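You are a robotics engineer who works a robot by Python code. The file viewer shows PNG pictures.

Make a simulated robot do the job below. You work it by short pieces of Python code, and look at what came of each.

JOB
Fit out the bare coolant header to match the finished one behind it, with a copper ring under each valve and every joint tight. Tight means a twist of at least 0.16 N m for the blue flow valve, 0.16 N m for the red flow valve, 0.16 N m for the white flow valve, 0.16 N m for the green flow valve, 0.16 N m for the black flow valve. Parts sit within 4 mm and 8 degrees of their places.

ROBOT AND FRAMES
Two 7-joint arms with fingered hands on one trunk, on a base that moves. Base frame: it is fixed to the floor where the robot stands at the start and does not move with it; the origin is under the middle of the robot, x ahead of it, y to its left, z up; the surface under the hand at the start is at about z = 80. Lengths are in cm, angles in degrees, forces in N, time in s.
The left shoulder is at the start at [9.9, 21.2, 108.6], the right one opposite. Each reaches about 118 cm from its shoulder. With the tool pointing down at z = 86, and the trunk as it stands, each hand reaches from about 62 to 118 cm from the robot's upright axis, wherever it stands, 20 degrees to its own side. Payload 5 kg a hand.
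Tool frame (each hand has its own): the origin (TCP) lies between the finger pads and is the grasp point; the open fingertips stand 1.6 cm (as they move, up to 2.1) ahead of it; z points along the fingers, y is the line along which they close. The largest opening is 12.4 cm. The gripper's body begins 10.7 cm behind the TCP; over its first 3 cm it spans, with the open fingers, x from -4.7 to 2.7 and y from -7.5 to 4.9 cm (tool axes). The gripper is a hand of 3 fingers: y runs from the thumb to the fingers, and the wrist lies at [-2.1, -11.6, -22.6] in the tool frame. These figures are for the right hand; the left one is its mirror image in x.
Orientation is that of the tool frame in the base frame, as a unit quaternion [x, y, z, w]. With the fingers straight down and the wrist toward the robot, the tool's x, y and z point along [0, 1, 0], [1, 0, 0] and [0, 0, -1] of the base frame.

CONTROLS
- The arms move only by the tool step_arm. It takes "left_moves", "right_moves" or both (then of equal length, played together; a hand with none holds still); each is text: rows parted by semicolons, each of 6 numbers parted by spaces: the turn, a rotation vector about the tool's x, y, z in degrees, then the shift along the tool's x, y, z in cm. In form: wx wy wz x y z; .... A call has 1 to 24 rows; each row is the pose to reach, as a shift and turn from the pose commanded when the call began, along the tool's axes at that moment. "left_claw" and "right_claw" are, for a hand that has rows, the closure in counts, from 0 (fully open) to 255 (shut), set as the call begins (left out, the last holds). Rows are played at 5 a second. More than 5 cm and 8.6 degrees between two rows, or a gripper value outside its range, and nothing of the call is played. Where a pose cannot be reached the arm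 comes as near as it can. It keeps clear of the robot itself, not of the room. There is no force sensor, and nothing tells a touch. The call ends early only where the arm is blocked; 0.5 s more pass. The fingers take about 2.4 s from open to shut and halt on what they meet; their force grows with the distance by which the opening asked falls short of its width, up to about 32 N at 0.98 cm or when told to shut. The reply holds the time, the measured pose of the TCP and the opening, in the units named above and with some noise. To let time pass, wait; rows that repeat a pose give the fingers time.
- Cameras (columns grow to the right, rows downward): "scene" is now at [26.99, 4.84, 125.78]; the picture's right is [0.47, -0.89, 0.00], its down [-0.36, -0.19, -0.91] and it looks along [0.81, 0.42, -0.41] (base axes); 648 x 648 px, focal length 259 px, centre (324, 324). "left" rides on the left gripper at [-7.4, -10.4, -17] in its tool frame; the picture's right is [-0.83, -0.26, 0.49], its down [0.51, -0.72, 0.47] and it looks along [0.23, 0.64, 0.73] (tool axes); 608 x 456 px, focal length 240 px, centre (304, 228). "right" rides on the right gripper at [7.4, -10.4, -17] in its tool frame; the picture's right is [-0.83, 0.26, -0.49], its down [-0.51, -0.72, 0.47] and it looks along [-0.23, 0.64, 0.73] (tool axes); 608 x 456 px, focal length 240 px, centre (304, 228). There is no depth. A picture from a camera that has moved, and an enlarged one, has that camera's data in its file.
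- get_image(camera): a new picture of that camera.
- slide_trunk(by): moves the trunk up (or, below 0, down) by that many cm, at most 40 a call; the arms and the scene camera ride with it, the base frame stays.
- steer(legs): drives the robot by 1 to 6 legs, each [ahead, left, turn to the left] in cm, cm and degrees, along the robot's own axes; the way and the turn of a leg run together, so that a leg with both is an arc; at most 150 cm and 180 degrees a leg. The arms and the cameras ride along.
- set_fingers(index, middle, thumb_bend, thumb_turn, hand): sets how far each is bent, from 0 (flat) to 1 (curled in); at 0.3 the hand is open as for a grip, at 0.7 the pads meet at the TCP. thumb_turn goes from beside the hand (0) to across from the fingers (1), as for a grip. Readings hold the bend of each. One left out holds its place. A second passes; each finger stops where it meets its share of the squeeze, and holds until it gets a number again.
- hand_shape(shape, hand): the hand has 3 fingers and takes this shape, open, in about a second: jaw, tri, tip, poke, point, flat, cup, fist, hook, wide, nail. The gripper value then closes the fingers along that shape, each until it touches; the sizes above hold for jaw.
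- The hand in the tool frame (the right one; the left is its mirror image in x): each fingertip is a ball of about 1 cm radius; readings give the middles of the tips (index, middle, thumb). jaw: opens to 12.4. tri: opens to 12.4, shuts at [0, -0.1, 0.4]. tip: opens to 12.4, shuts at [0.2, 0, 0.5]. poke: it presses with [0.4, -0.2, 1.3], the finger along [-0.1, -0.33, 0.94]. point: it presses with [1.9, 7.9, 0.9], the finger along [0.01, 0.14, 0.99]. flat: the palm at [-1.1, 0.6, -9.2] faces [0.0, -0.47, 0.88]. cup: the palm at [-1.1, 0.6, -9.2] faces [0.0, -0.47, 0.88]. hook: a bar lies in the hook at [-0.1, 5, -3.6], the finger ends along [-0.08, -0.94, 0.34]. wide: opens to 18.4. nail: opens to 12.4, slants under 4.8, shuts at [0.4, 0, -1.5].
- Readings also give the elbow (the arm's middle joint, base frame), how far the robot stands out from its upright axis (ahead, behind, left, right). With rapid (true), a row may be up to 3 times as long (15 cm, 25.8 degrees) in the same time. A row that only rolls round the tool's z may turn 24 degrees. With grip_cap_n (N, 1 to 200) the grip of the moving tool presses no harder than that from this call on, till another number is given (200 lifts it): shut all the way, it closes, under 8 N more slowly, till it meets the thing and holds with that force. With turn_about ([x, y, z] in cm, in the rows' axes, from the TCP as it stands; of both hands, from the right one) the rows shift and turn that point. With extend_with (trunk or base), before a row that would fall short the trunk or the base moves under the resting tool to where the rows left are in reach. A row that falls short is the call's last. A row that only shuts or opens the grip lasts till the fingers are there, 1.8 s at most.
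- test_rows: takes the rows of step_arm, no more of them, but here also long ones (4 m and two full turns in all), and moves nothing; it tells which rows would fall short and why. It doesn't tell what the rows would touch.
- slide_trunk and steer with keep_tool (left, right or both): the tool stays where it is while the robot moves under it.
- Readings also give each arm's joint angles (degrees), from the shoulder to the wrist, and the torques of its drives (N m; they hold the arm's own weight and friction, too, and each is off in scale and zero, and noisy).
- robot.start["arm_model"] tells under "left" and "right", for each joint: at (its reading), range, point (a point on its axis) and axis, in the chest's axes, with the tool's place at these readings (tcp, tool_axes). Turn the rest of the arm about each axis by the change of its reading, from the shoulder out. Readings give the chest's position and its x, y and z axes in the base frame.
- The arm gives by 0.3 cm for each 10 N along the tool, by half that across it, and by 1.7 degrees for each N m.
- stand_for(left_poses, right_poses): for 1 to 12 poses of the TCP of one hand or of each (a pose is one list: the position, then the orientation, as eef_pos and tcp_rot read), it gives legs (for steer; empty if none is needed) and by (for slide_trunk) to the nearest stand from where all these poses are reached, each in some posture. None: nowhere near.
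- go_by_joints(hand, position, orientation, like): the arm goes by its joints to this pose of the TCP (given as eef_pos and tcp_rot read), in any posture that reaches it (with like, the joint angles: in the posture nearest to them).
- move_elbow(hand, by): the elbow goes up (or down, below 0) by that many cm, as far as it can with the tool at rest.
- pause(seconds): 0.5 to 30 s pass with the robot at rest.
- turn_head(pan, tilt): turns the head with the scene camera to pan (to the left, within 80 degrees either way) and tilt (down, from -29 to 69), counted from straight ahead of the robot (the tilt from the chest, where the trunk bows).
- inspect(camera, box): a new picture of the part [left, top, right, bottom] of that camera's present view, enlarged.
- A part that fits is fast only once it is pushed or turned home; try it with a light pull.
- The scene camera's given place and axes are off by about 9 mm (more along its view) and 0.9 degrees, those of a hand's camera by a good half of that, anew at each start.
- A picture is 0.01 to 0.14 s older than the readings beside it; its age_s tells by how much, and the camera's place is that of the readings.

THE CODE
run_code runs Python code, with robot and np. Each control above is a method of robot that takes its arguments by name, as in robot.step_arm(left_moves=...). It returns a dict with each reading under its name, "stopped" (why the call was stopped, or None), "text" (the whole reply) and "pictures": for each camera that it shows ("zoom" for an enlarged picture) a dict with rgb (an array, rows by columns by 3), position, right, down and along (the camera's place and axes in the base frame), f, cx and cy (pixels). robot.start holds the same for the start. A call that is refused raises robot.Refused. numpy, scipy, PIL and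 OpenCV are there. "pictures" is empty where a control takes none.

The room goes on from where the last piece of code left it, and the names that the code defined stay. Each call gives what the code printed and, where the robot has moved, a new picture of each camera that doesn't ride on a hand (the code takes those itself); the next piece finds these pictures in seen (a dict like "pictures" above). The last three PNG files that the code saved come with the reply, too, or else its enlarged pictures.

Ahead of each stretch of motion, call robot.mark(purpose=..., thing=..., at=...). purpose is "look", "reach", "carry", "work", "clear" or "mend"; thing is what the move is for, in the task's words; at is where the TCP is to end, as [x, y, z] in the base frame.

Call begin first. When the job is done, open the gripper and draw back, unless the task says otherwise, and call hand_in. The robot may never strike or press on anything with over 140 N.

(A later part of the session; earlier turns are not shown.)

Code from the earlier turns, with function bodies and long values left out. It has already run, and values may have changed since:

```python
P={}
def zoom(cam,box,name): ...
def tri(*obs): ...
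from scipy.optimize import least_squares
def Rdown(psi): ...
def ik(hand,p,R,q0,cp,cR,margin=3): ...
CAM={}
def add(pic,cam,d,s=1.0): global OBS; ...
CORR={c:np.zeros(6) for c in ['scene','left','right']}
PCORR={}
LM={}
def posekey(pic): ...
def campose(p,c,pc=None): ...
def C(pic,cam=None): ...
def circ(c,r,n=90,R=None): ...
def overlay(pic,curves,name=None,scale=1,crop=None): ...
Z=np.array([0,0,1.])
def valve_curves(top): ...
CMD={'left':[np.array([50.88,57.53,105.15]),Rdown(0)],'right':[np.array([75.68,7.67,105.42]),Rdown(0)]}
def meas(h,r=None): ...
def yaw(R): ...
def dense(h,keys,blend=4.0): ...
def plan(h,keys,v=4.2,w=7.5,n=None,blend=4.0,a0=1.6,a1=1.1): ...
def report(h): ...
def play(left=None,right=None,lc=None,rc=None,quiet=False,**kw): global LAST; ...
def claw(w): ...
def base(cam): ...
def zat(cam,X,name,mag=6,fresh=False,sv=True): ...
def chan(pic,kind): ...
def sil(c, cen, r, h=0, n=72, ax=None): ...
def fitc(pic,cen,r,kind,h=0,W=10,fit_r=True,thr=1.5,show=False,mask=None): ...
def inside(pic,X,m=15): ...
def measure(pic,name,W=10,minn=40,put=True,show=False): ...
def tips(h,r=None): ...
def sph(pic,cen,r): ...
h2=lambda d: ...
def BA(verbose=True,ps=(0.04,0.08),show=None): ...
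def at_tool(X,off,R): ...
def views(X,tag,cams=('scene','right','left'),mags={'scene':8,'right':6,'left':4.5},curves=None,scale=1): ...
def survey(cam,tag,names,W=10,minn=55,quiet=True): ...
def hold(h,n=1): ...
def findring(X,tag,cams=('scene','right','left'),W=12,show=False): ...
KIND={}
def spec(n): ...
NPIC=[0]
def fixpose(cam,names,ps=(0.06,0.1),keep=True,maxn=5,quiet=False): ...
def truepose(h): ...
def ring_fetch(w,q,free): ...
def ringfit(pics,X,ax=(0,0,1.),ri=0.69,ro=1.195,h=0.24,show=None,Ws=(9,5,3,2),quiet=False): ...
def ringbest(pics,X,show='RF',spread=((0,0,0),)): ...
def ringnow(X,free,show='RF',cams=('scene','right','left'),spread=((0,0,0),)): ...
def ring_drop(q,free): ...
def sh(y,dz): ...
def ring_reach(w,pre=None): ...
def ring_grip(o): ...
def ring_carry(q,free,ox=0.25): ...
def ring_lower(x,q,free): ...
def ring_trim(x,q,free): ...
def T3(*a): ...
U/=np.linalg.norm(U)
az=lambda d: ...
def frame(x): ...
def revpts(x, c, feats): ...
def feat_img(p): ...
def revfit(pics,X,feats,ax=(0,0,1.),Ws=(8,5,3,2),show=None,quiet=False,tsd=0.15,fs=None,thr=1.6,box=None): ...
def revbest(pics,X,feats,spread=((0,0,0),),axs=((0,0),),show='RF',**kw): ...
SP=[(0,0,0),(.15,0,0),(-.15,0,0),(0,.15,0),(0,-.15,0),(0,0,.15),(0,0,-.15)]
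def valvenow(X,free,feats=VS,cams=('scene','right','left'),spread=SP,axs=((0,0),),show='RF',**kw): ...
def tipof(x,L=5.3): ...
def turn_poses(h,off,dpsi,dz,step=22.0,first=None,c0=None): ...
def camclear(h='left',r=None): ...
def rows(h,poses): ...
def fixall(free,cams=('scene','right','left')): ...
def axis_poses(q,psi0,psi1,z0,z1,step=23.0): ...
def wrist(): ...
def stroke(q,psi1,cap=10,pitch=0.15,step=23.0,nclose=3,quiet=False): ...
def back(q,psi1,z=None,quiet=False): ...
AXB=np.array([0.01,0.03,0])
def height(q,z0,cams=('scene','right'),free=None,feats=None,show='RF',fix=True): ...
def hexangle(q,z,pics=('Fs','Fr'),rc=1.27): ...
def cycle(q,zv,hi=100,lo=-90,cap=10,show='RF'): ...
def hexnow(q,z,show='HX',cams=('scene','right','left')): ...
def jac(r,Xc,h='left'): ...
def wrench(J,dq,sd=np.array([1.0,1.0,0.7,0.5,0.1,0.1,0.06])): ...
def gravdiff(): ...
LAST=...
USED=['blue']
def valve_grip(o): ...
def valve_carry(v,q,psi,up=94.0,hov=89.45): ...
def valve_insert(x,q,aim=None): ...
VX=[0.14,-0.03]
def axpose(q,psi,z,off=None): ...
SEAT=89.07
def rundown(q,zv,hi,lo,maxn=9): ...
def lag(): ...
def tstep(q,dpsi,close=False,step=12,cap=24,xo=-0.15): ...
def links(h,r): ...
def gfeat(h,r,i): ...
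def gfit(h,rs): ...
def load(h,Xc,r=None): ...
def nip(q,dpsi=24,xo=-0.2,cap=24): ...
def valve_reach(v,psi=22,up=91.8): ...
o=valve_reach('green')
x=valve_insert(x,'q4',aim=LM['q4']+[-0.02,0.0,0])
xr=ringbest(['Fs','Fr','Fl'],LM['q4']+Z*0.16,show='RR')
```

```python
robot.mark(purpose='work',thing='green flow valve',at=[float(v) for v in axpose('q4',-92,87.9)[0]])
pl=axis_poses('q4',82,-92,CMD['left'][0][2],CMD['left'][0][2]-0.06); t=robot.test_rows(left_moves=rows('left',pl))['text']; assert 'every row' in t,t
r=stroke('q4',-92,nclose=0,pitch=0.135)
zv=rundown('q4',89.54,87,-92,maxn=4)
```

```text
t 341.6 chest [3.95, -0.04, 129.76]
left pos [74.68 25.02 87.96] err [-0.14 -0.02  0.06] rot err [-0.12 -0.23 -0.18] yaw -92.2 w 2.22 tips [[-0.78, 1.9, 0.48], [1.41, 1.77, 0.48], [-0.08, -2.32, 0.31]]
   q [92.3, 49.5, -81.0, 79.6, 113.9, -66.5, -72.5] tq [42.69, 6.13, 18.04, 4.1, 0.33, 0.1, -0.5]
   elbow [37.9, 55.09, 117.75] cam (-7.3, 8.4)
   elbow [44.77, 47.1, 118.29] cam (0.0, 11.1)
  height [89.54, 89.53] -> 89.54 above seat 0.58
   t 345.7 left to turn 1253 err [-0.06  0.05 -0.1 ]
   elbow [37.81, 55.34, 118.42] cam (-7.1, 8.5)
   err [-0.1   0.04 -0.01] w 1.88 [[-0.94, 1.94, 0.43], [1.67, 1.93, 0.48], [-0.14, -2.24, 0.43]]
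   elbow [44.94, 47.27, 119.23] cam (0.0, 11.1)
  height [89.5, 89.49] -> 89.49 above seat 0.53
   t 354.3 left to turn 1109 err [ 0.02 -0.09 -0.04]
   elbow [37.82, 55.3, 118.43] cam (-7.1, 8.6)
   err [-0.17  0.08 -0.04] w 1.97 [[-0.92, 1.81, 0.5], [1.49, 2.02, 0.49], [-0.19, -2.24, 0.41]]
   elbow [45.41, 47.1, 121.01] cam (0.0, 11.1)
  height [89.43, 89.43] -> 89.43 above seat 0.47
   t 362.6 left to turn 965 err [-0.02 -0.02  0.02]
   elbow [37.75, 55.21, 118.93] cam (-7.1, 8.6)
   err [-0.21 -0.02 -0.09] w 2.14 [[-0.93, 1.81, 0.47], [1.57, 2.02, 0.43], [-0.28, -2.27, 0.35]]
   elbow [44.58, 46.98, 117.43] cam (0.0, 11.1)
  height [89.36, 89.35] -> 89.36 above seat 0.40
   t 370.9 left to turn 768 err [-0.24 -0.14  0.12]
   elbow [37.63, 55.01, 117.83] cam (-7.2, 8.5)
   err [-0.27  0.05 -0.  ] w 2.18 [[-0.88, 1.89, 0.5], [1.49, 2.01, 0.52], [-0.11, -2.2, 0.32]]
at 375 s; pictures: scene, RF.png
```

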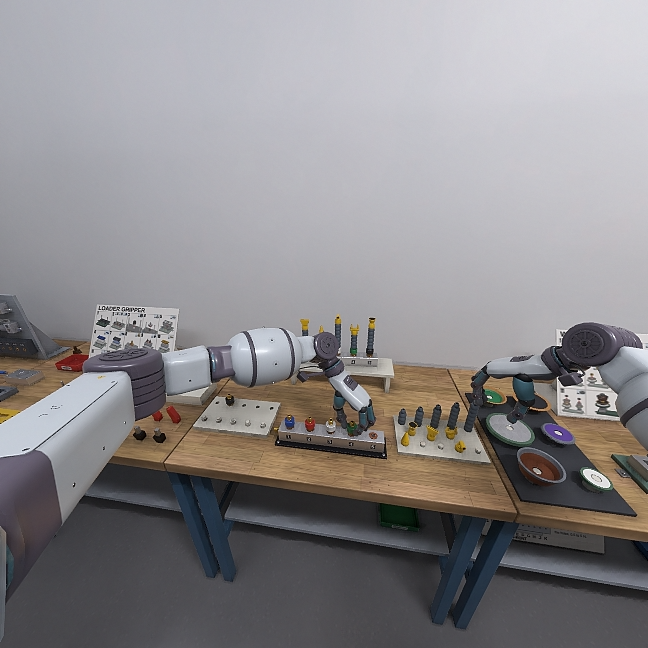

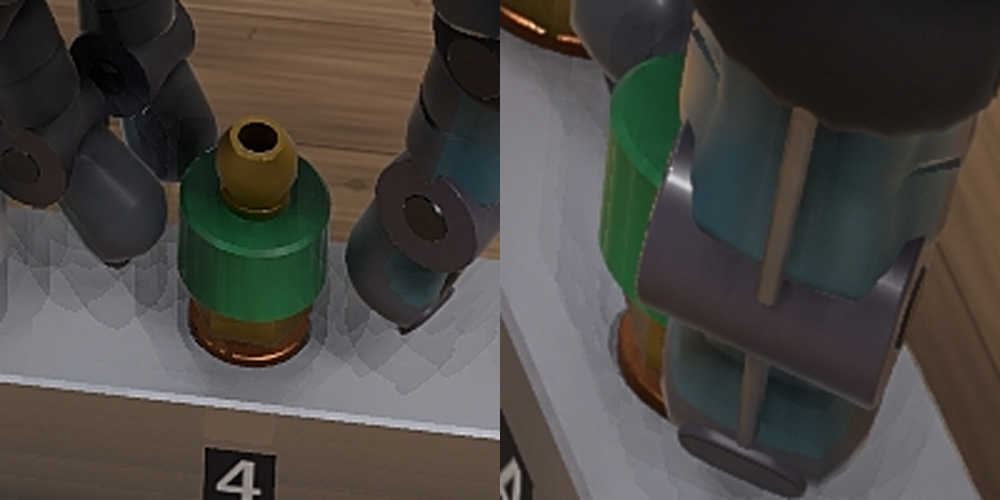

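```python
zv=rundown('q4',zv,87,-92,maxn=5); print(zv,yaw(CMD['left'][1]))
```

```text
elbow [44.74, 47.11, 118.17] cam (0.0, 11.1)
  height [89.29, 89.26] -> 89.28 above seat 0.32
   t 379.1 left to turn 571 err [ 0.06 -0.11  0.11]
   elbow [37.73, 55.31, 118.32] cam (-7.1, 8.6)
   err [-0.29  0.08 -0.1 ] w 2.14 [[-0.94, 1.86, 0.4], [1.52, 1.88, 0.55], [0.01, -2.35, 0.31]]
   elbow [44.69, 47.0, 118.1] cam (0.0, 11.1)
  height [89.23, 89.22] -> 89.22 above seat 0.26
   t 387.1 left to turn 400 err [ 0.06 -0.07  0.05]
   elbow [37.55, 55.55, 117.89] cam (-7.1, 8.5)
   err [-0.21  0.15 -0.14] w 2.0 [[-0.84, 2.06, 0.45], [1.58, 2.05, 0.52], [-0.08, -2.17, 0.39]]
   elbow [45.09, 47.23, 118.41] cam (0.0, 11.1)
  height [89.17, 89.16] -> 89.16 above seat 0.20
   t 395.1 left to turn 229 err [ 0.16 -0.03  0.  ]
   elbow [37.85, 55.41, 118.07] cam (-7.1, 8.5)
   err [-0.32  0.13 -0.05] w 2.01 [[-0.88, 1.84, 0.55], [1.57, 2.02, 0.41], [-0.13, -2.18, 0.4]]
   elbow [44.82, 47.0, 118.41] cam (0.0, 11.1)
  height [89.1, 89.1] -> 89.10 above seat 0.14
   t 403.0 left to turn 85 err [ 0.13 -0.06  0.07]
89.10200000000006 87.0
at 403 s; pictures: scene, RF.png
```

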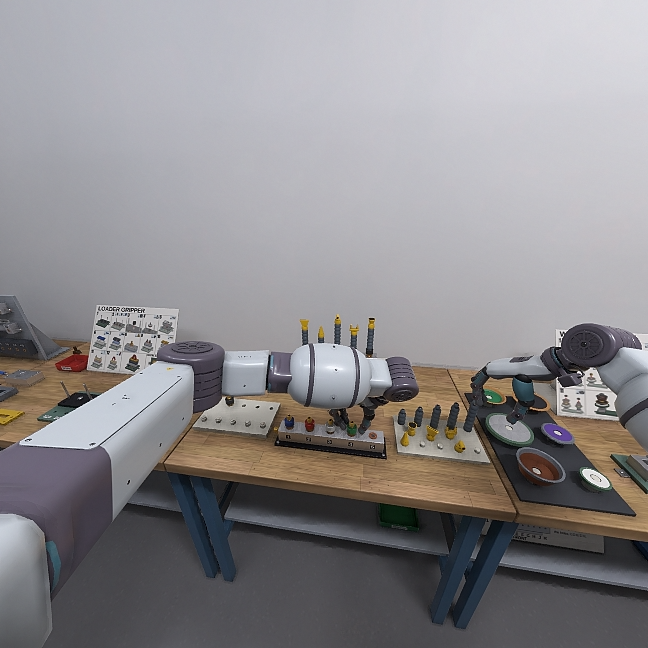

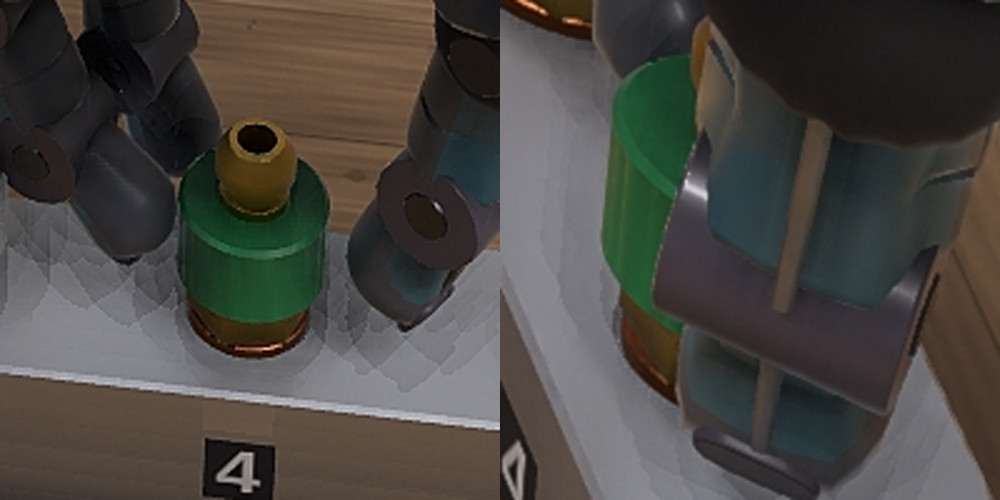

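```python
a0=hexnow('q4',89.1,show='HX0'); print('free lag %.2f'%lag(),load('left',np.r_[LM['q4'][:2],86.9]))
robot.mark(purpose='work',thing='green flow valve',at=[float(v) for v in axpose('q4',20,CMD['left'][0][2])[0]])
tstep('q4',62,close=True,step=16,xo=-0.2); print('load',load('left',np.r_[LM['q4'][:2],86.9]))
a1=hexnow('q4',89.08,show='HX1'); pt,Rt=truepose('left'); print(Rt.T@(np.r_[(LM['q4']+AXB)[:2],89.08]-pt))
```

```text
fix left [-0.18 -0.06 -0.   -0.1   0.11  0.08] ['c5', 'black'] max res 0.1
  fit [74.95 25.12 89.11] tilt [-0.19  0.08] n [99, 34, 47] med 0.36 score 138
  hex [(56.0, 1.8), (1.5, 1.9), (56.5, 2.0)] -> 56.0
free lag -0.09 [-2.79  0.38  0.93 -0.01 -0.01  0.1 ]
  psi 25 lag 0.73 err [-0.15 -0.16  0.03] w 1.96 [[-0.76, 2.12, 0.56], [1.58, 1.62, 0.26], [-0.78, -1.92, 0.32]] wrist [-2.33 -1.23 -0.8 ] None
load [ 0.9   4.87  0.48 -0.02 -0.02 -0.41]
  fix left [ 0.01  0.12 -0.12 -0.02  0.06 -0.04] ['b2', 'c5', 'h3', 'h4'] max res 0.8
  fit [74.95 25.07 89.1 ] tilt [-0.   -0.39] n [37, 74, 45] med 0.41 score 113
  hex [(4.0, 1.8), (23.0, 1.7), (29.0, 2.3)] -> 19.5
[-0.07  0.11 -1.61]
at 405 s; pictures: scene, HX0.png, HX1.png
```

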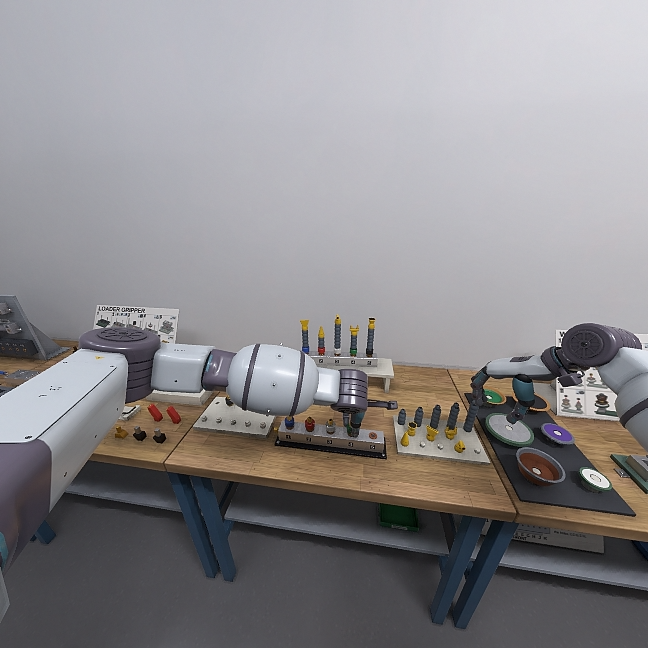

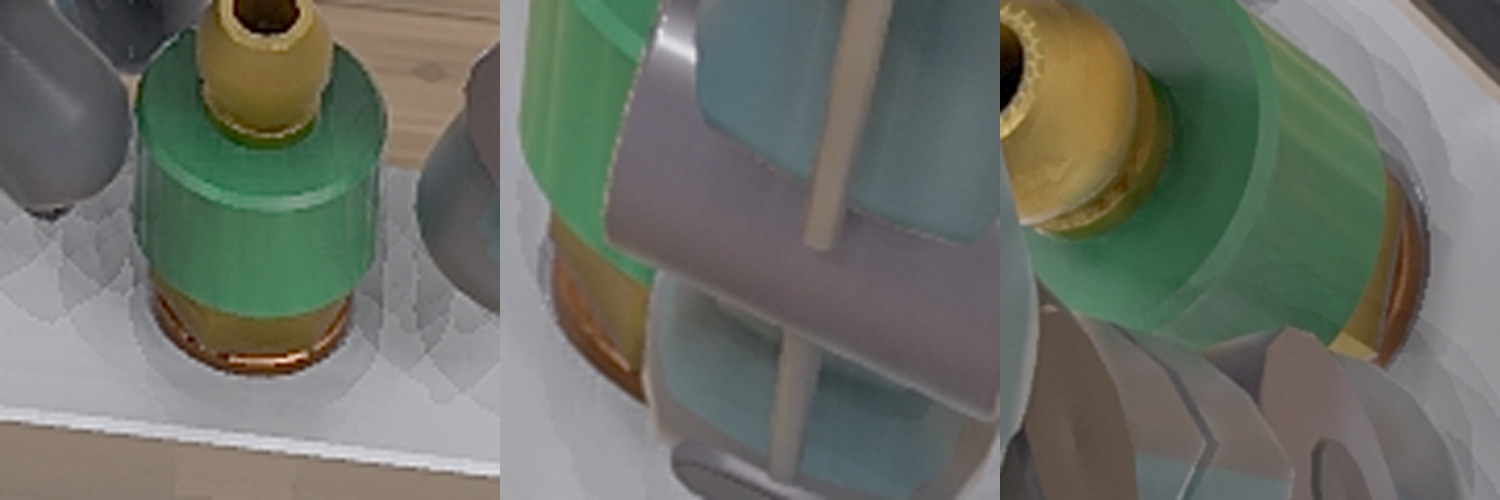

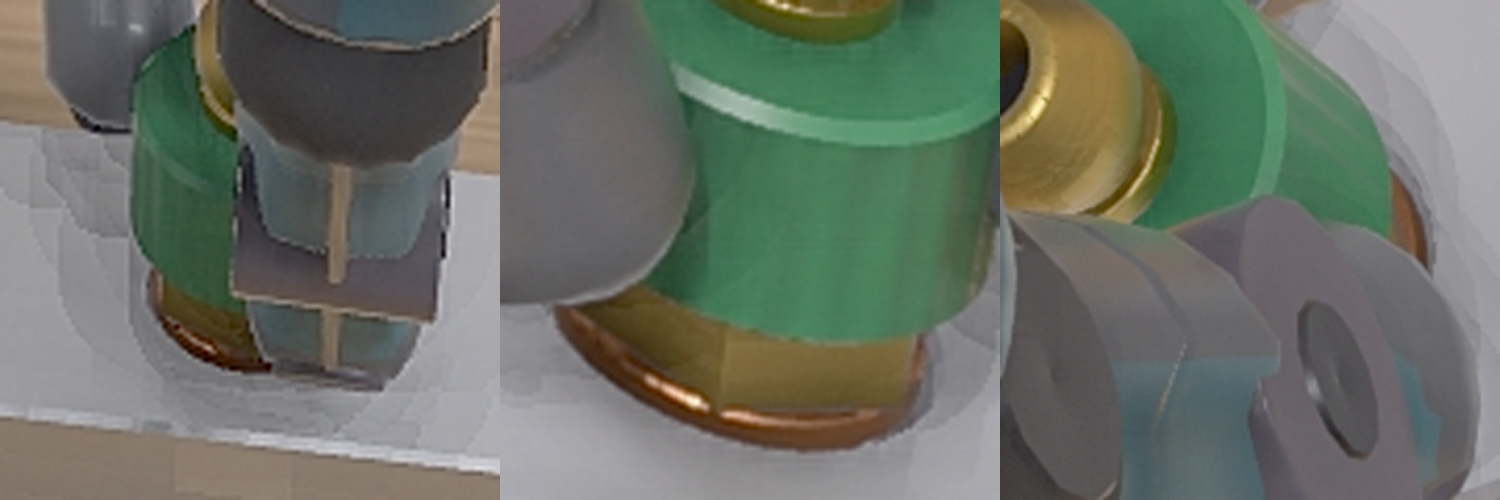

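```python
LM['b4']=np.r_[(LM['q4']+AXB)[:2],89.09]
o=valve_reach('black',up=92.0)
assert abs(o[0]-0.2)<0.35 and abs(o[1])<0.4
FREE=['b4','b3','b2','b1','h3','h4','h5']
valve_grip(o); USED.append('black')
x=valve_carry('black','q5',78,up=94.4)
```

```text
t 410.7 chest [4.04, 0.05, 129.33]
left pos [69.57 70.32 84.19] err [-0.1   0.08  0.  ] rot err [0.   0.   0.17] yaw 22.2 w 4.09 tips [[-0.81, 2.95, 0.5], [1.64, 2.93, 0.53], [-0.09, -3.13, 0.28]]
   q [100.9, 79.3, -103.3, 83.8, 61.7, -34.6, 46.4] tq [26.94, 7.5, 19.03, 2.44, -0.84, 0.56, -0.42]
  fix left [-0.09  0.09  0.02  0.07  0.05  0.07] ['black'] max res 0.1
  fit [69.66 70.57 85.7 ] tilt [ 0.01 -0.01] n [75] med 0.44 score 54
valve top in tool [ 0.02  0.22 -1.52] by landmark [ 0.03  0.21 -1.52]
t 412.1 chest [4.01, 0.05, 129.33]
left pos [69.98 70.23 84.19] err [0.09 0.07 0.  ] rot err [0.   0.   0.17] yaw 22.2 w 2.33 tips [[-0.89, 1.86, 0.43], [1.56, 1.91, 0.49], [-0.04, -2.36, 0.3]]
   q [100.9, 79.0, -103.2, 83.5, 61.7, -34.6, 46.4] tq [27.24, 8.22, 17.95, 1.26, -0.93, 0.57, -0.33]
t 416.7 chest [4.0, -0.01, 129.65]
left pos [77.57 18.87 89.37] err [-0.01 -0.04 -0.08] rot err [-0.1   0.13 -0.06] yaw 77.9 w 2.01 tips [[-0.94, 1.75, 0.46], [1.59, 1.73, 0.62], [-0.07, -2.25, 0.29]]
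   q [103.4, 31.6, -97.4, 89.3, 57.2, -105.2, 136.2] tq [50.06, 0.02, 17.11, 3.33, -1.53, -1.08, -0.32]
[48.01, 43.21, 121.52]
  no fix for left
  no fix for left
  fit [77.34 19.01 90.71] tilt [-0.14  0.63] n [89, 7, 47] med 0.24 score 117
in tool [ 0.26  0.08 -1.33] tip to port [-0.25  0.1  -0.94]
at 417 s; pictures: scene, RG.png, RF.png
```

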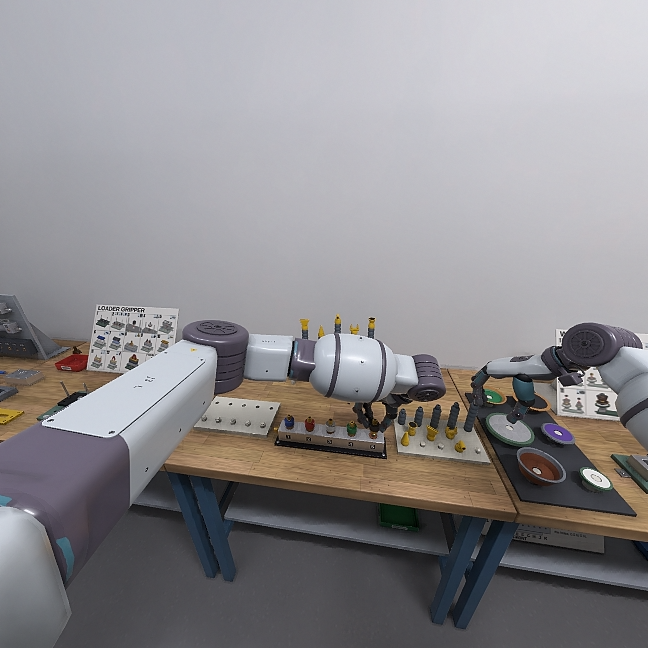

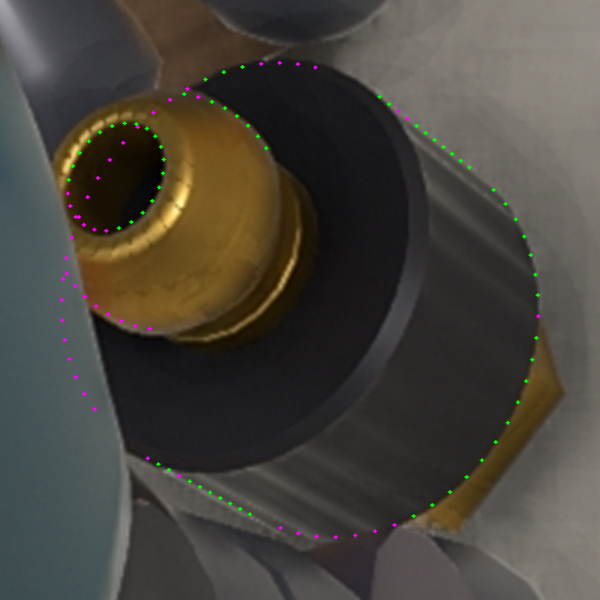

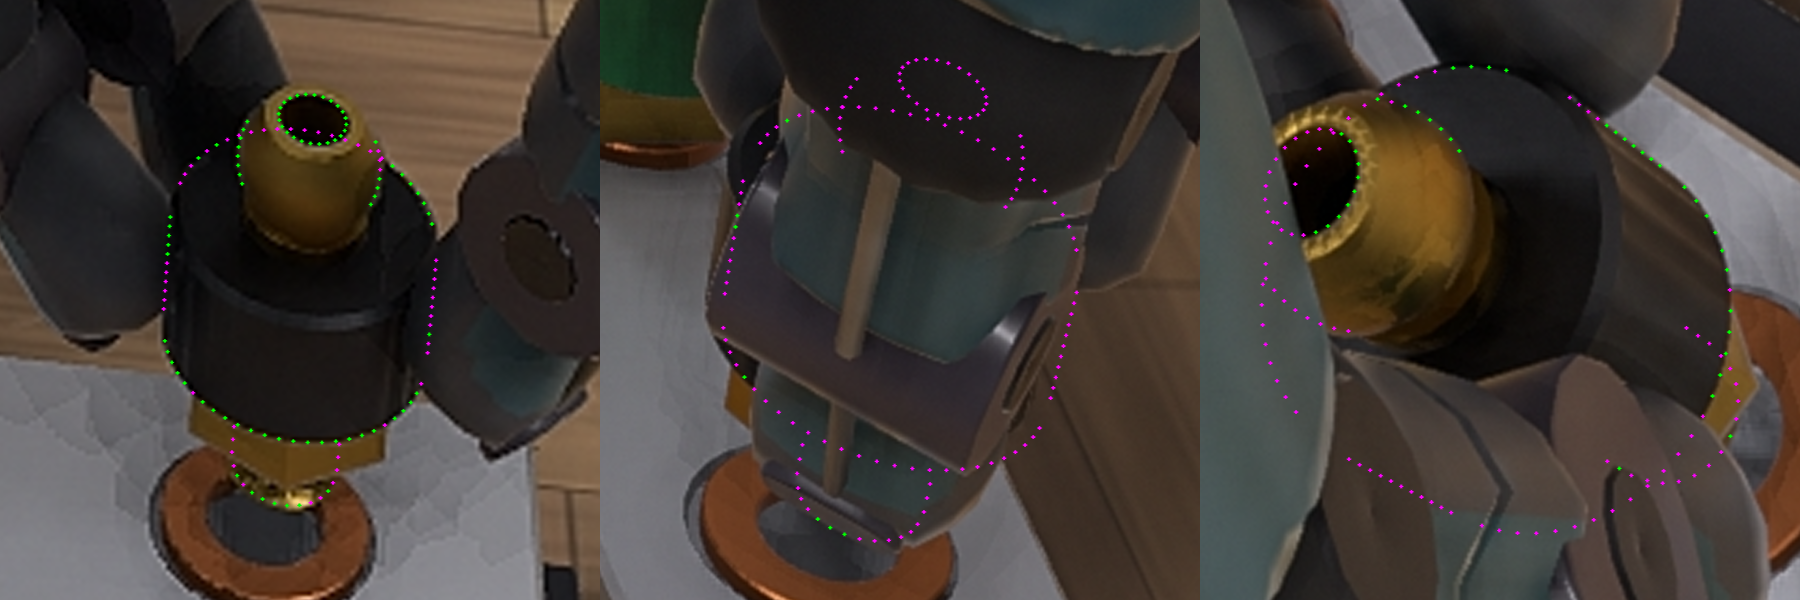

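```python
zoom('left',[230,130,500,400],'Lw'); CAM['Lw']='left'
zat('scene',LM['q5']+U*2-Z*2,'Sw',mag=12); zat('right',LM['q5']+U*2-Z*2,'Rw',mag=6)
```

```text
at 417 s; pictures: Lw.png, Sw.png, Rw.png
```

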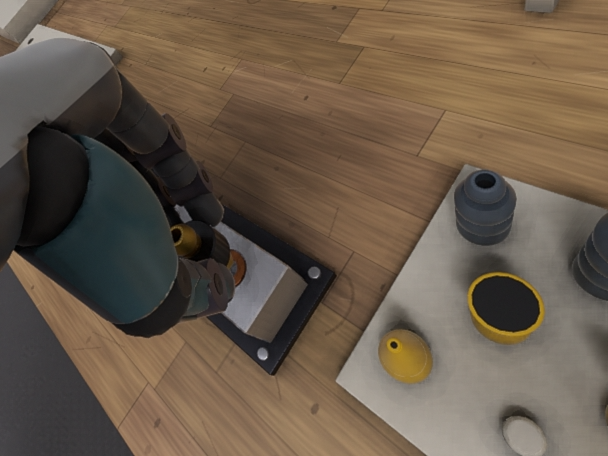

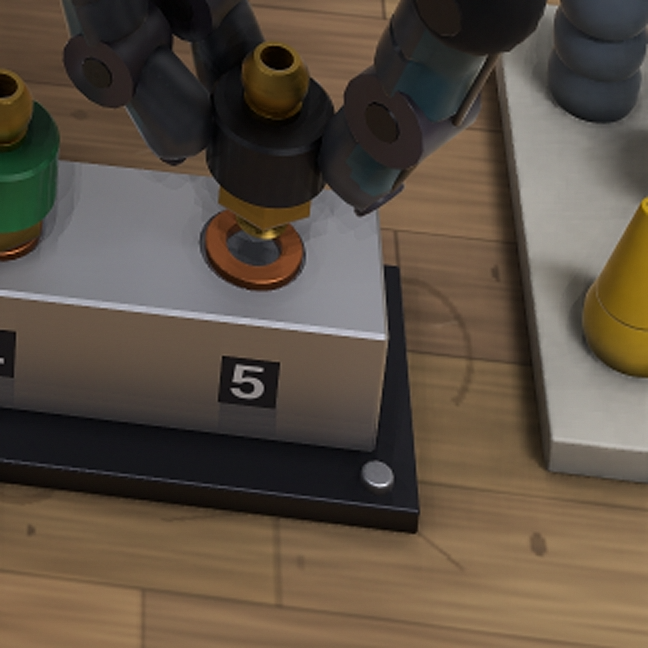

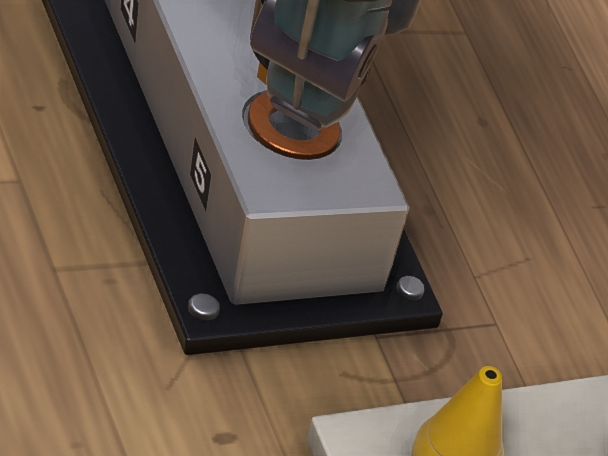

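```python
def fixpose(cam,names,ps=(0.1,0.1),keep=False,maxn=5,quiet=False):
    b=base(cam); key=posekey(b); got=[]
    for nme in names:
        if len(got)>=maxn: break
        if not inside(b,LM[nme],10): continue
        NPIC[0]+=1; pic=zat(cam,LM[nme],'z%d'%NPIC[0],sv=False); r,kind,h=spec(nme)
        dist=(LM[nme]-C(pic)['position'])@C(pic)['along']; W=int(np.clip(0.42*P[pic]['f']/dist,9,30))
        o=fitc(pic,LM[nme],r,kind,h,W=W); P[pic]=dict(P[pic]); P[pic]['rgb']=None
        if o and o['n']>=52 and abs(o['r']-r)<0.035: got.append((pic,nme,o['uv']))
    if not got: print('  no fix for',cam); return
    def f(pc):
        res=[pc/([ps[0]]*3+[ps[1]]*3)]
        for pic,nme,uv in got:
            p=P[pic]; o,R=campose(p,CORR[cam],pc); Y=(LM[nme]-o)@R; res.append((Y[:2]/Y[2]*p['f']+[p['cx'],p['cy']]-uv)/0.7)
        return np.concatenate(res)
    s=least_squares(f,np.zeros(6),loss='soft_l1',f_scale=2); PCORR[key]=s.x
    if not quiet: print('  fix',cam,s.x,[g[1] for g in got],'max res %.1f'%(0.7*abs(s.fun[6:]).max()))
for cam in ('scene','right'): fixpose(cam,['c5','b4','b3','b2','b1','h3','h4','h5'],maxn=8)
def locate(name,r,kind='dark',cams=('scene','right'),W=12,X=None):
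    obs=[];rs=[]; X=LM[name] if X is None else X
    for cam in cams:
        pic=zat(cam,X,'lc'+cam[0],sv=False); o=fitc(pic,X,r,kind,0,W=W)
        if o and o['n']>40: obs.append((C(pic),)+tuple(o['uv'])); rs.append(round(float(o['r']),3))
    if len(obs)<2: print(name,'not found',len(obs)); return
    Xn,e=tri(*obs); print(name,Xn,'moved',Xn-X,e,rs); LM[name]=Xn; KIND[name]=(float(np.mean(rs)),kind,0); return Xn
locate('cone',0.15); locate('funnel',1.22); locate('h3',0.375); locate('h4',0.375); locate('h5',0.375)
FREE=['h3','cone','funnel','b4','b3','b2','b1','h4','h5']
fixpose('left',FREE); pt,Rt=truepose('left')
x=valvenow(pt+Rt@[0.1,0,-1.55],FREE,spread=SP); print('in tool',Rt.T@(x[:3]-pt),'tip to port',LM['q5']-tipof(x))
```

```text
fix scene [ 0.04  0.01 -0.03  0.03  0.02 -0.  ] ['c5', 'b4', 'b3', 'b2', 'b1', 'h3', 'h4', 'h5'] max res 0.5
  fix right [ 0.02  0.02 -0.02 -0.02  0.01 -0.02] ['b4', 'b3', 'h3', 'h4', 'h5'] max res 0.4
cone [82.07 10.45 85.63] moved [-0.01  0.04  0.04] [0.01, 0.01] [0.134, 0.143]
funnel [86.89  9.43 84.64] moved [-0.01  0.06 -0.  ] [0.01, 0.01] [1.183, 1.179]
h3 [89.97 13.26 86.73] moved [ 0.01  0.01 -0.  ] [0.0, 0.0] [0.387, 0.382]
h4 [91.7   8.36 88.24] moved [-0. -0. -0.] [0.0, 0.0] [0.389, 0.383]
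h5 [93.42  3.45 89.76] moved [-0.03 -0.02  0.04] [0.01, 0.01] [0.401, 0.382]
  fix left [-0.2   0.16 -0.13  0.04  0.06  0.04] ['h3', 'cone', 'funnel'] max res 0.2
  fix left [-0.21  0.15 -0.15  0.07  0.04  0.02] ['h3', 'cone', 'funnel', 'h4'] max res 0.4
  fit [77.19 18.96 90.88] tilt [ 0.29 -0.22] n [94, 26, 51] med 0.31 score 137
in tool [ 0.14 -0.11 -1.62] tip to port [-0.07  0.06 -1.11]
at 417 s; pictures: RF.png
```

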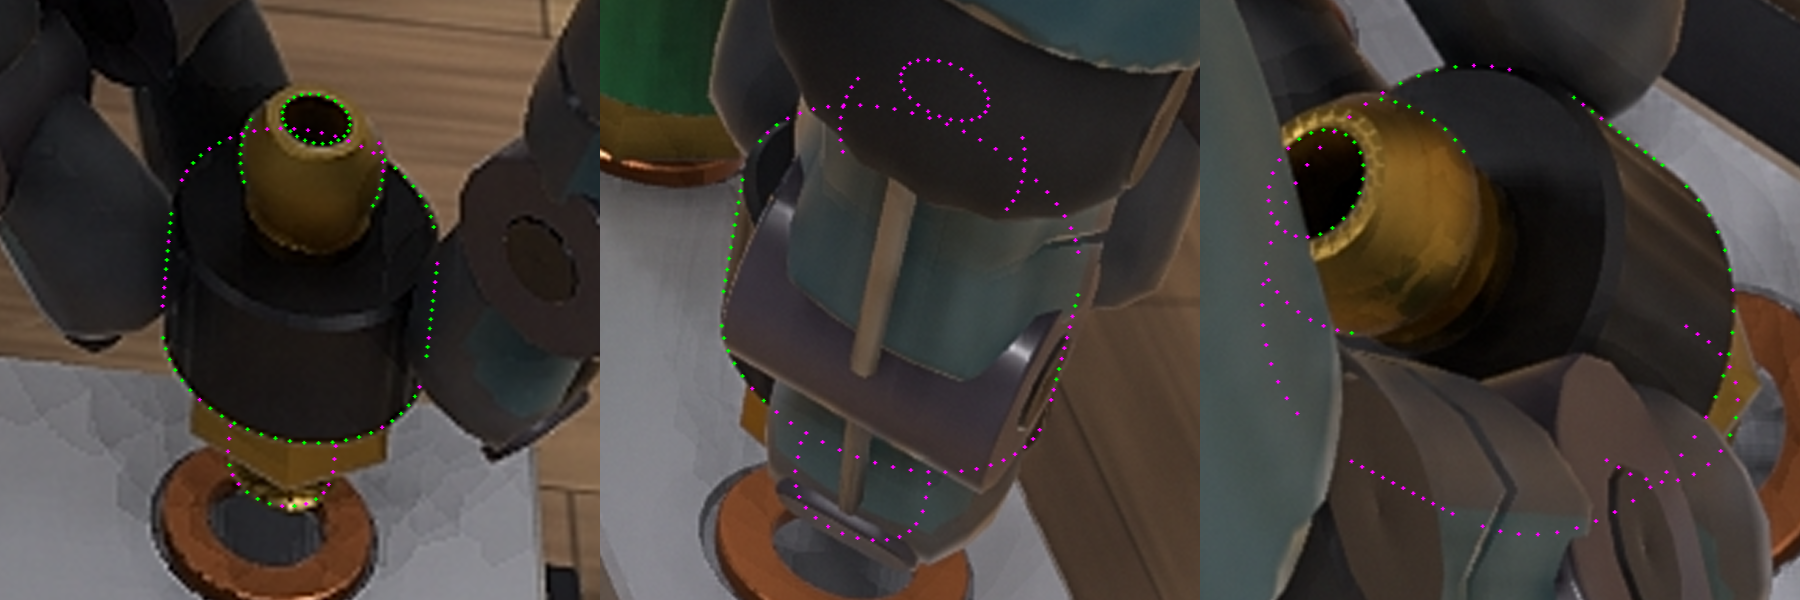

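```python
x=valve_insert(x,'q5',aim=LM['q5']+[0.02,0.03,0])
```

```text
t 418.0 chest [3.96, -0.06, 129.77]
left pos [77.43 19.07 88.07] err [-0.1   0.06  0.05] rot err [-0.11  0.01 -0.06] yaw 77.9 w 2.03 tips [[-0.94, 1.75, 0.46], [1.59, 1.73, 0.62], [-0.07, -2.25, 0.29]]
   q [102.8, 31.4, -98.2, 88.7, 56.8, -104.0, 136.6] tq [46.71, -0.45, 16.91, 2.61, -1.3, -0.94, -0.5]
  fix left [-0.32  0.17 -0.09  0.04  0.07  0.02] ['h3', 'cone'] max res 0.1
  fit [77.1  19.08 89.64] tilt [ 0.09 -0.32] n [85, 24, 49] med 0.30 score 128
tip from port [-0.01  0.06 -0.12]
[77.09 19.25 87.99] [-0.05 -0.17 -1.65]
at 418 s; pictures: scene, RF.png
```

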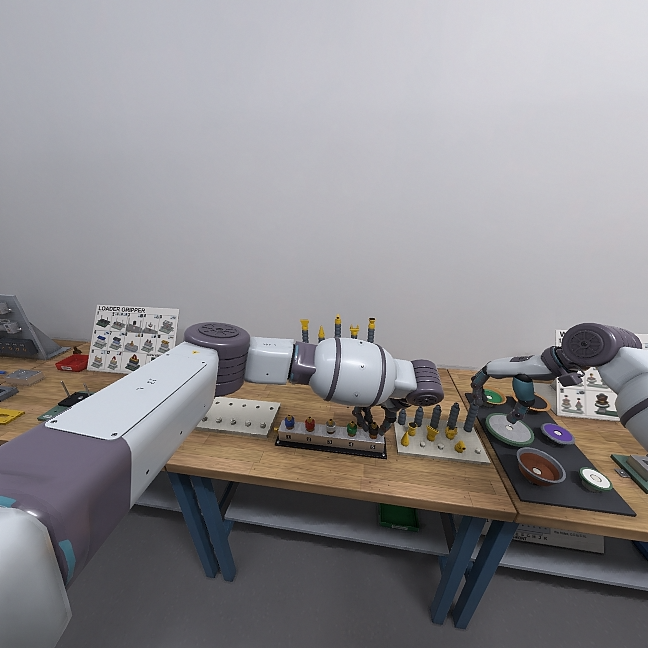

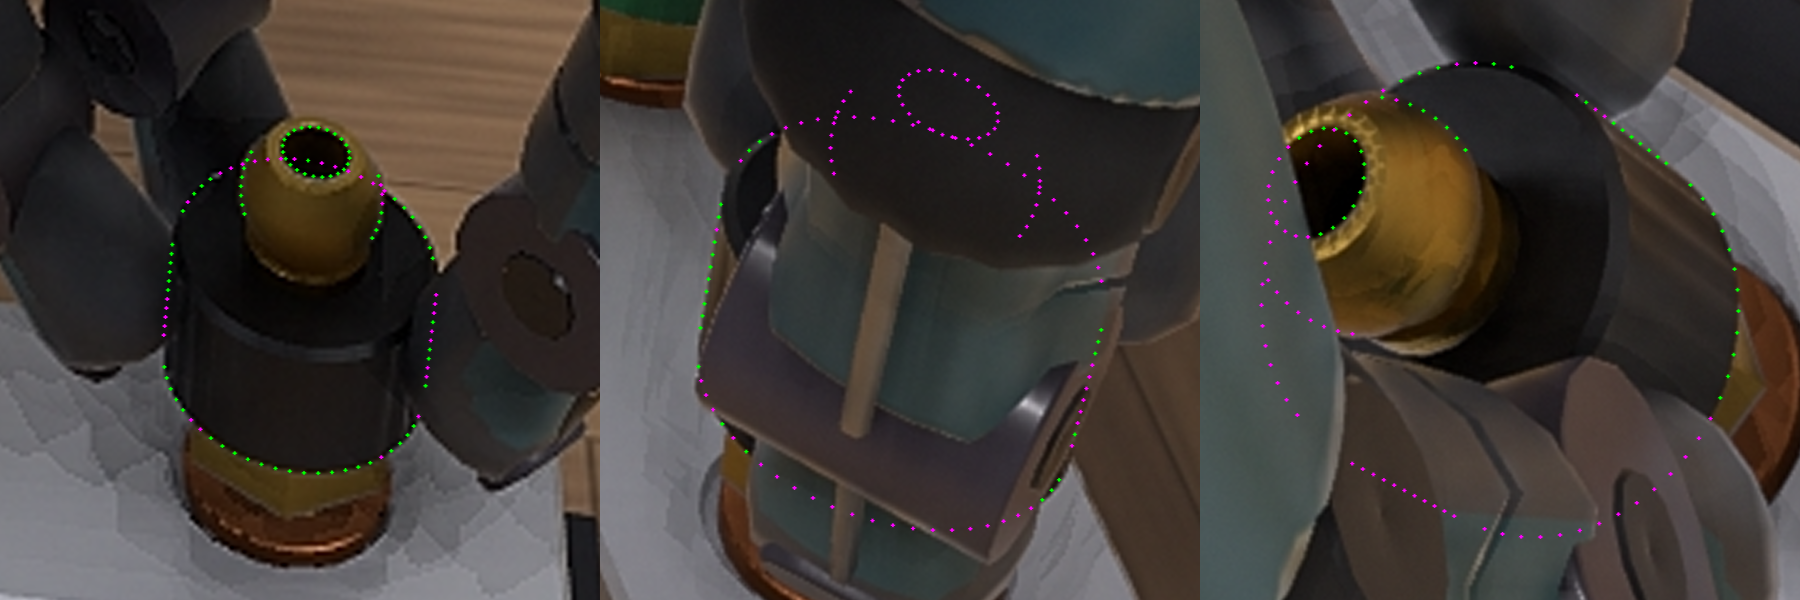

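```python
print(CMD)
report() if False else None
print({k:v for k,v in LAST.items() if k not in('pictures','text')})
```

```text
{'left': [array([77.53, 19.01, 88.02]), array([[-0.98,  0.21,  0.  ],
       [ 0.21,  0.98,  0.  ],
       [ 0.  ,  0.  , -1.  ]])], 'right': [array([ 85.,  -9., 101.]), array([[-0.87,  0.5 ,  0.  ],
       [ 0.5 ,  0.87,  0.  ],
       [ 0.  ,  0.  , -1.  ]])]}
{'stopped': None, 't': 418.0, 'left_eef_pos': [77.43, 19.07, 88.07], 'left_tcp_rot': [0.105, 0.994, -0.001, 0.0], 'left_grip_width': 2.03, 'left_shape': 'jaw', 'left_bend': [0.65, 0.65, 0.62, 1.0], 'left_fingertips': [[-0.94, 1.75, 0.46], [1.59, 1.73, 0.62], [-0.07, -2.25, 0.29]], 'left_joint angles': [102.8, 31.4, -98.2, 88.7, 56.8, -104.0, 136.6], 'left_joint torques': [46.71, -0.45, 16.91, 2.61, -1.3, -0.94, -0.5], 'left_elbow': [47.98, 42.91, 121.12], 'right_eef_pos': [84.92, -9.02, 101.05], 'right_tcp_rot': [0.26, 0.966, 0.001, 0.0], 'right_grip_width': 5.42, 'right_shape': 'jaw', 'right_bend': [0.53, 0.52, 0.52, 1.0], 'right_fingertips': [[0.78, 3.71, 0.52], [-1.45, 3.72, 0.46], [-0.08, -3.81, 0.35]], 'right_joint angles': [86.0, 30.7, -52.0, 79.3, 76.6, -72.9, -23.1], 'right_joint torques': [50.6, 2.08, 10.31, 5.5, 0.61, 0.92, -0.11], 'right_elbow': [44.74, -42.83, 111.98], "left joints allow a turn about the tool's z of": [120.0, -40.0], 'trunk travel left (down, up)': [-47.9, 8.4], 'robot x, y, heading': [-0.01, -0.11, 0.0], 'stands out': [91.5, 26.0, 51.6, 52.9], 'chest position': [3.96, -0.06, 129.77], 'chest axes': [[0.9248, 0.0, -0.3804], [0.0, 1.0, 0.0001], [0.3804, -0.0001, 0.9248]], 'head pan, tilt': [27.7, 24.3]}
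at 418 s; pictures: none, as the robot has not moved
```

```python
psi0=yaw(CMD['left'][1]); z0=CMD['left'][0][2]
pl=axis_poses('q5',psi0,-94,z0,z0-0.135*(psi0+94)/360,23.0)
t=robot.test_rows(left_moves=rows('left',pl)); print(t['text'][:500])
print(psi0,z0,VX,SEAT)
```

```text
every row is in reach
left fingertips at the last pose, as now bent (base frame): [[75.9, 17.4, 87.4], [78.4, 17.1, 87.4], [76.9, 21.3, 87.6]]
78.0 88.01674480000109 [0.14, -0.03] 89.07
at 418 s; pictures: scene
```

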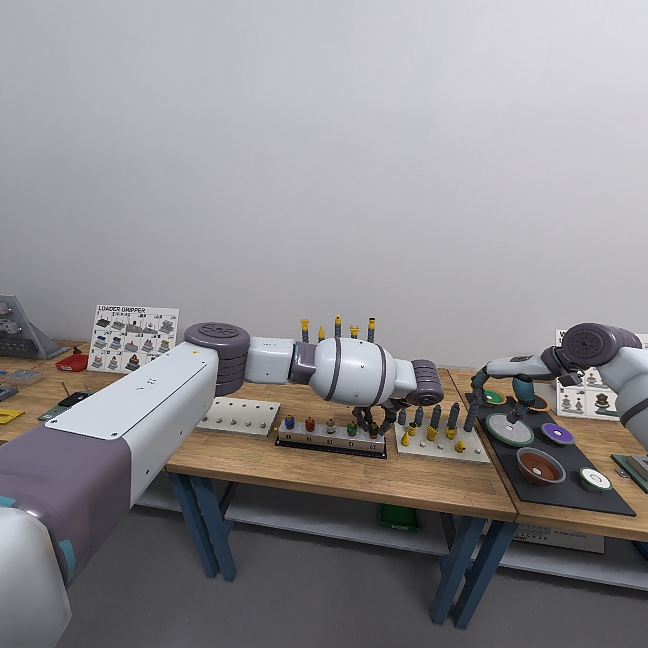

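```python
robot.mark(purpose='work',thing='black flow valve',at=[77.2,19.1,87.6])
stroke('q5',-94,nclose=0,pitch=0.135)
zv=rundown('q5',89.54,83,-94,maxn=4); print(zv)
```

```text
t 420.7 chest [4.03, 0.05, 129.56]
left pos [76.86 19.02 88.04] err [-0.1   0.01  0.09] rot err [-0.24 -0.34  0.22] yaw -93.8 w 2.05 tips [[-0.91, 1.75, 0.52], [1.59, 1.73, 0.62], [-0.32, -2.24, 0.3]]
   q [95.0, 43.6, -84.0, 76.9, 114.2, -65.1, -71.1] tq [46.37, 4.83, 15.36, 3.61, -0.21, 0.26, -0.55]
   elbow [41.5, 51.56, 117.93] cam (-7.1, 8.6)
   elbow [48.48, 42.12, 121.75] cam (0.0, 11.1)
  height [89.57, 89.52] -> 89.56 above seat 0.60
   t 425.1 left to turn 1307 err [-0.16  0.07  0.04]
   elbow [41.5, 51.69, 118.49] cam (-7.0, 8.6)
   err [-0.14 -0.    0.02] w 1.93 [[-0.89, 1.82, 0.55], [1.65, 1.89, 0.36], [-0.11, -2.25, 0.36]]
   elbow [48.64, 42.21, 122.26] cam (0.0, 11.1)
  height [89.5, 89.48] -> 89.50 above seat 0.54
   t 433.5 left to turn 1136 err [-0.15  0.04 -0.08]
   elbow [41.47, 51.4, 119.11] cam (-6.9, 8.7)
   err [-0.38  0.15 -0.05] w 2.16 [[-0.87, 1.73, 0.52], [1.6, 2.08, 0.41], [-0.17, -2.17, 0.38]]
   elbow [48.23, 42.64, 120.85] cam (0.0, 11.1)
  height [89.43, 89.43] -> 89.43 above seat 0.47
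   t 441.9 left to turn 965 err [-0.06 -0.04  0.01]
   elbow [41.25, 51.39, 118.1] cam (-7.1, 8.5)
   err [-0.07  0.1  -0.09] w 2.09 [[-0.9, 1.86, 0.49], [1.7, 1.87, 0.54], [-0.09, -2.17, 0.41]]
   elbow [48.53, 42.09, 121.19] cam (0.0, 11.1)
  height [89.38, 89.38] -> 89.38 above seat 0.42
   t 450.2 left to turn 821 err [ 0.04 -0.07  0.02]
   elbow [41.61, 51.35, 118.27] cam (-7.0, 8.6)
   err [-0.18  0.09 -0.14] w 2.25 [[-0.91, 1.95, 0.37], [1.5, 1.96, 0.45], [-0.15, -2.13, 0.32]]
89.31400000000004
at 455 s; pictures: scene, RF.png
```

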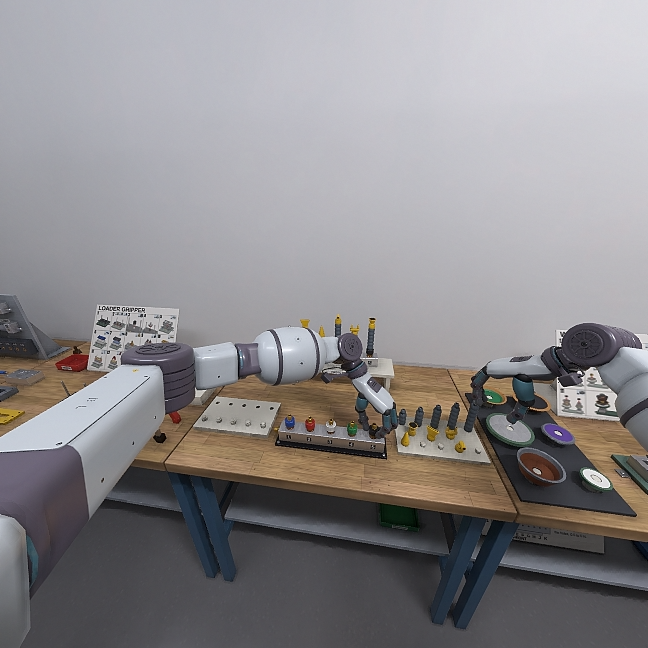

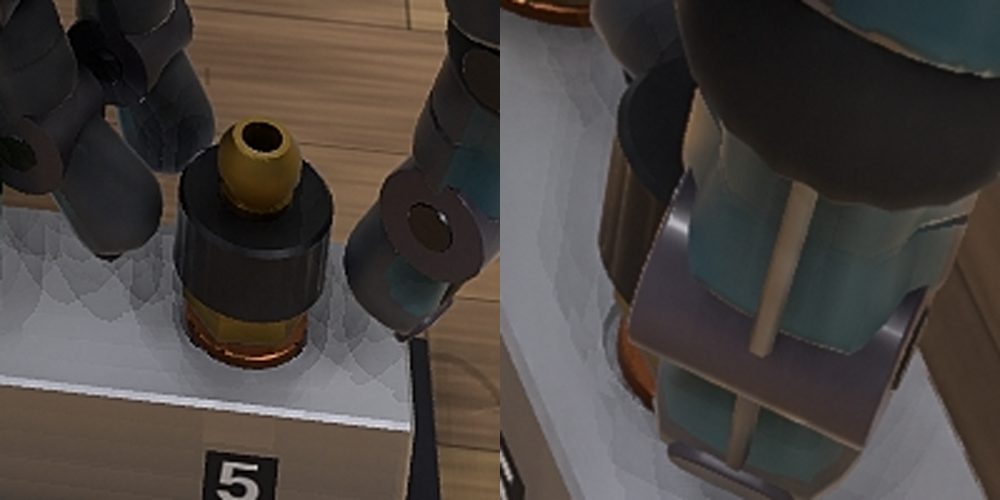

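```python
zv=rundown('q5',zv,83,-94,maxn=5); print(zv, yaw(CMD['left'][1]), CMD['left'][0])
```

```text
elbow [47.77, 42.41, 119.91] cam (0.0, 11.1)
  height [89.31, 89.35] -> 89.30 above seat 0.34
   t 458.7 left to turn 624 err [ 0.1  -0.05 -0.07]
   elbow [41.27, 51.32, 117.41] cam (-7.1, 8.5)
   err [-0.17  0.15 -0.16] w 2.16 [[-0.9, 1.89, 0.36], [1.52, 1.86, 0.49], [-0.15, -2.13, 0.28]]
   elbow [47.79, 42.17, 120.31] cam (0.0, 11.1)
  height [89.25, 89.24] -> 89.25 above seat 0.29
   t 466.8 left to turn 480 err [ 0.09  0.   -0.  ]
   elbow [41.16, 51.15, 117.37] cam (-7.2, 8.5)
   err [-0.22  0.19 -0.08] w 2.07 [[-0.9, 1.81, 0.56], [1.59, 2.01, 0.37], [-0.15, -2.2, 0.29]]
   elbow [48.12, 42.23, 120.44] cam (0.0, 11.1)
  height [89.19, 89.18] -> 89.19 above seat 0.23
   t 475.3 left to turn 309 err [ 0.23  0.12 -0.03]
   elbow [41.5, 51.35, 117.63] cam (-7.0, 8.6)
   err [-0.14  0.07 -0.15] w 1.97 [[-0.94, 1.86, 0.54], [1.59, 1.97, 0.44], [-0.08, -2.24, 0.36]]
   elbow [48.42, 42.35, 120.56] cam (0.0, 11.1)
  height [89.12, 89.07] -> 89.12 above seat 0.16
   t 483.4 left to turn 139 err [ 0.13 -0.11  0.01]
89.12200000000006 83.0 [77.52 18.94 87.62]
at 483 s; pictures: scene, RF.png
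```

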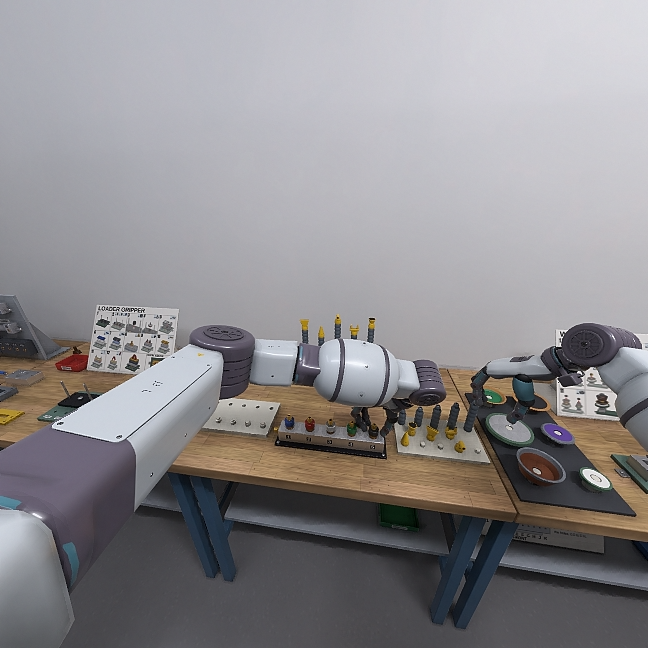

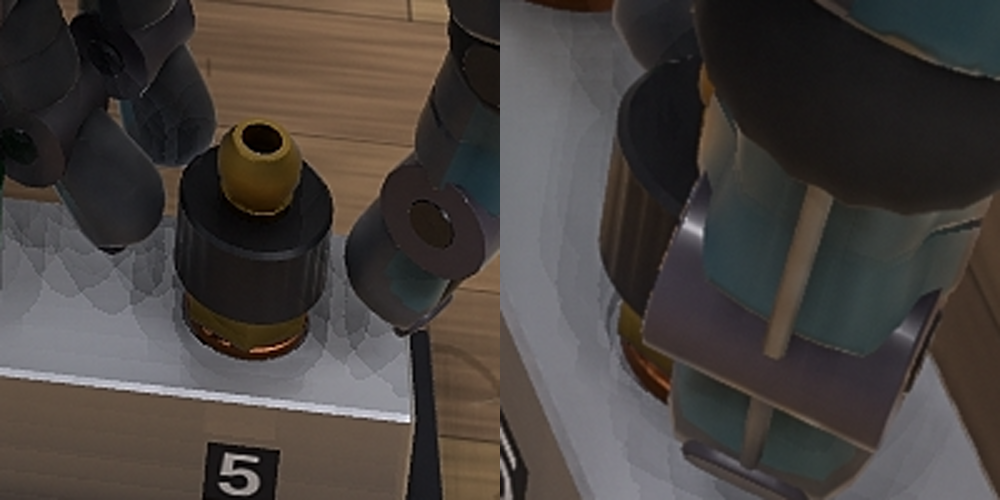

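```python
a=hexnow('q5',89.12); print(a)
print('lag',lag(),load('left',np.r_[LM['q5'][:2],86.9]))
```

```text
fix left [-0.26  0.07 -0.05  0.01  0.03  0.2 ] ['h3', 'cone', 'funnel'] max res 0.4
  fit [77.1  19.08 89.14] tilt [0.09 0.06] n [98, 26, 48] med 0.33 score 138
  hex [(14.0, 1.7), (15.5, 1.9), (18.5, 1.8)] -> 18.5
18.5
lag -0.22414937248556313 [-3.57  0.47 -0.72 -0.05  0.01  0.25]
at 483 s; pictures: HX.png
```

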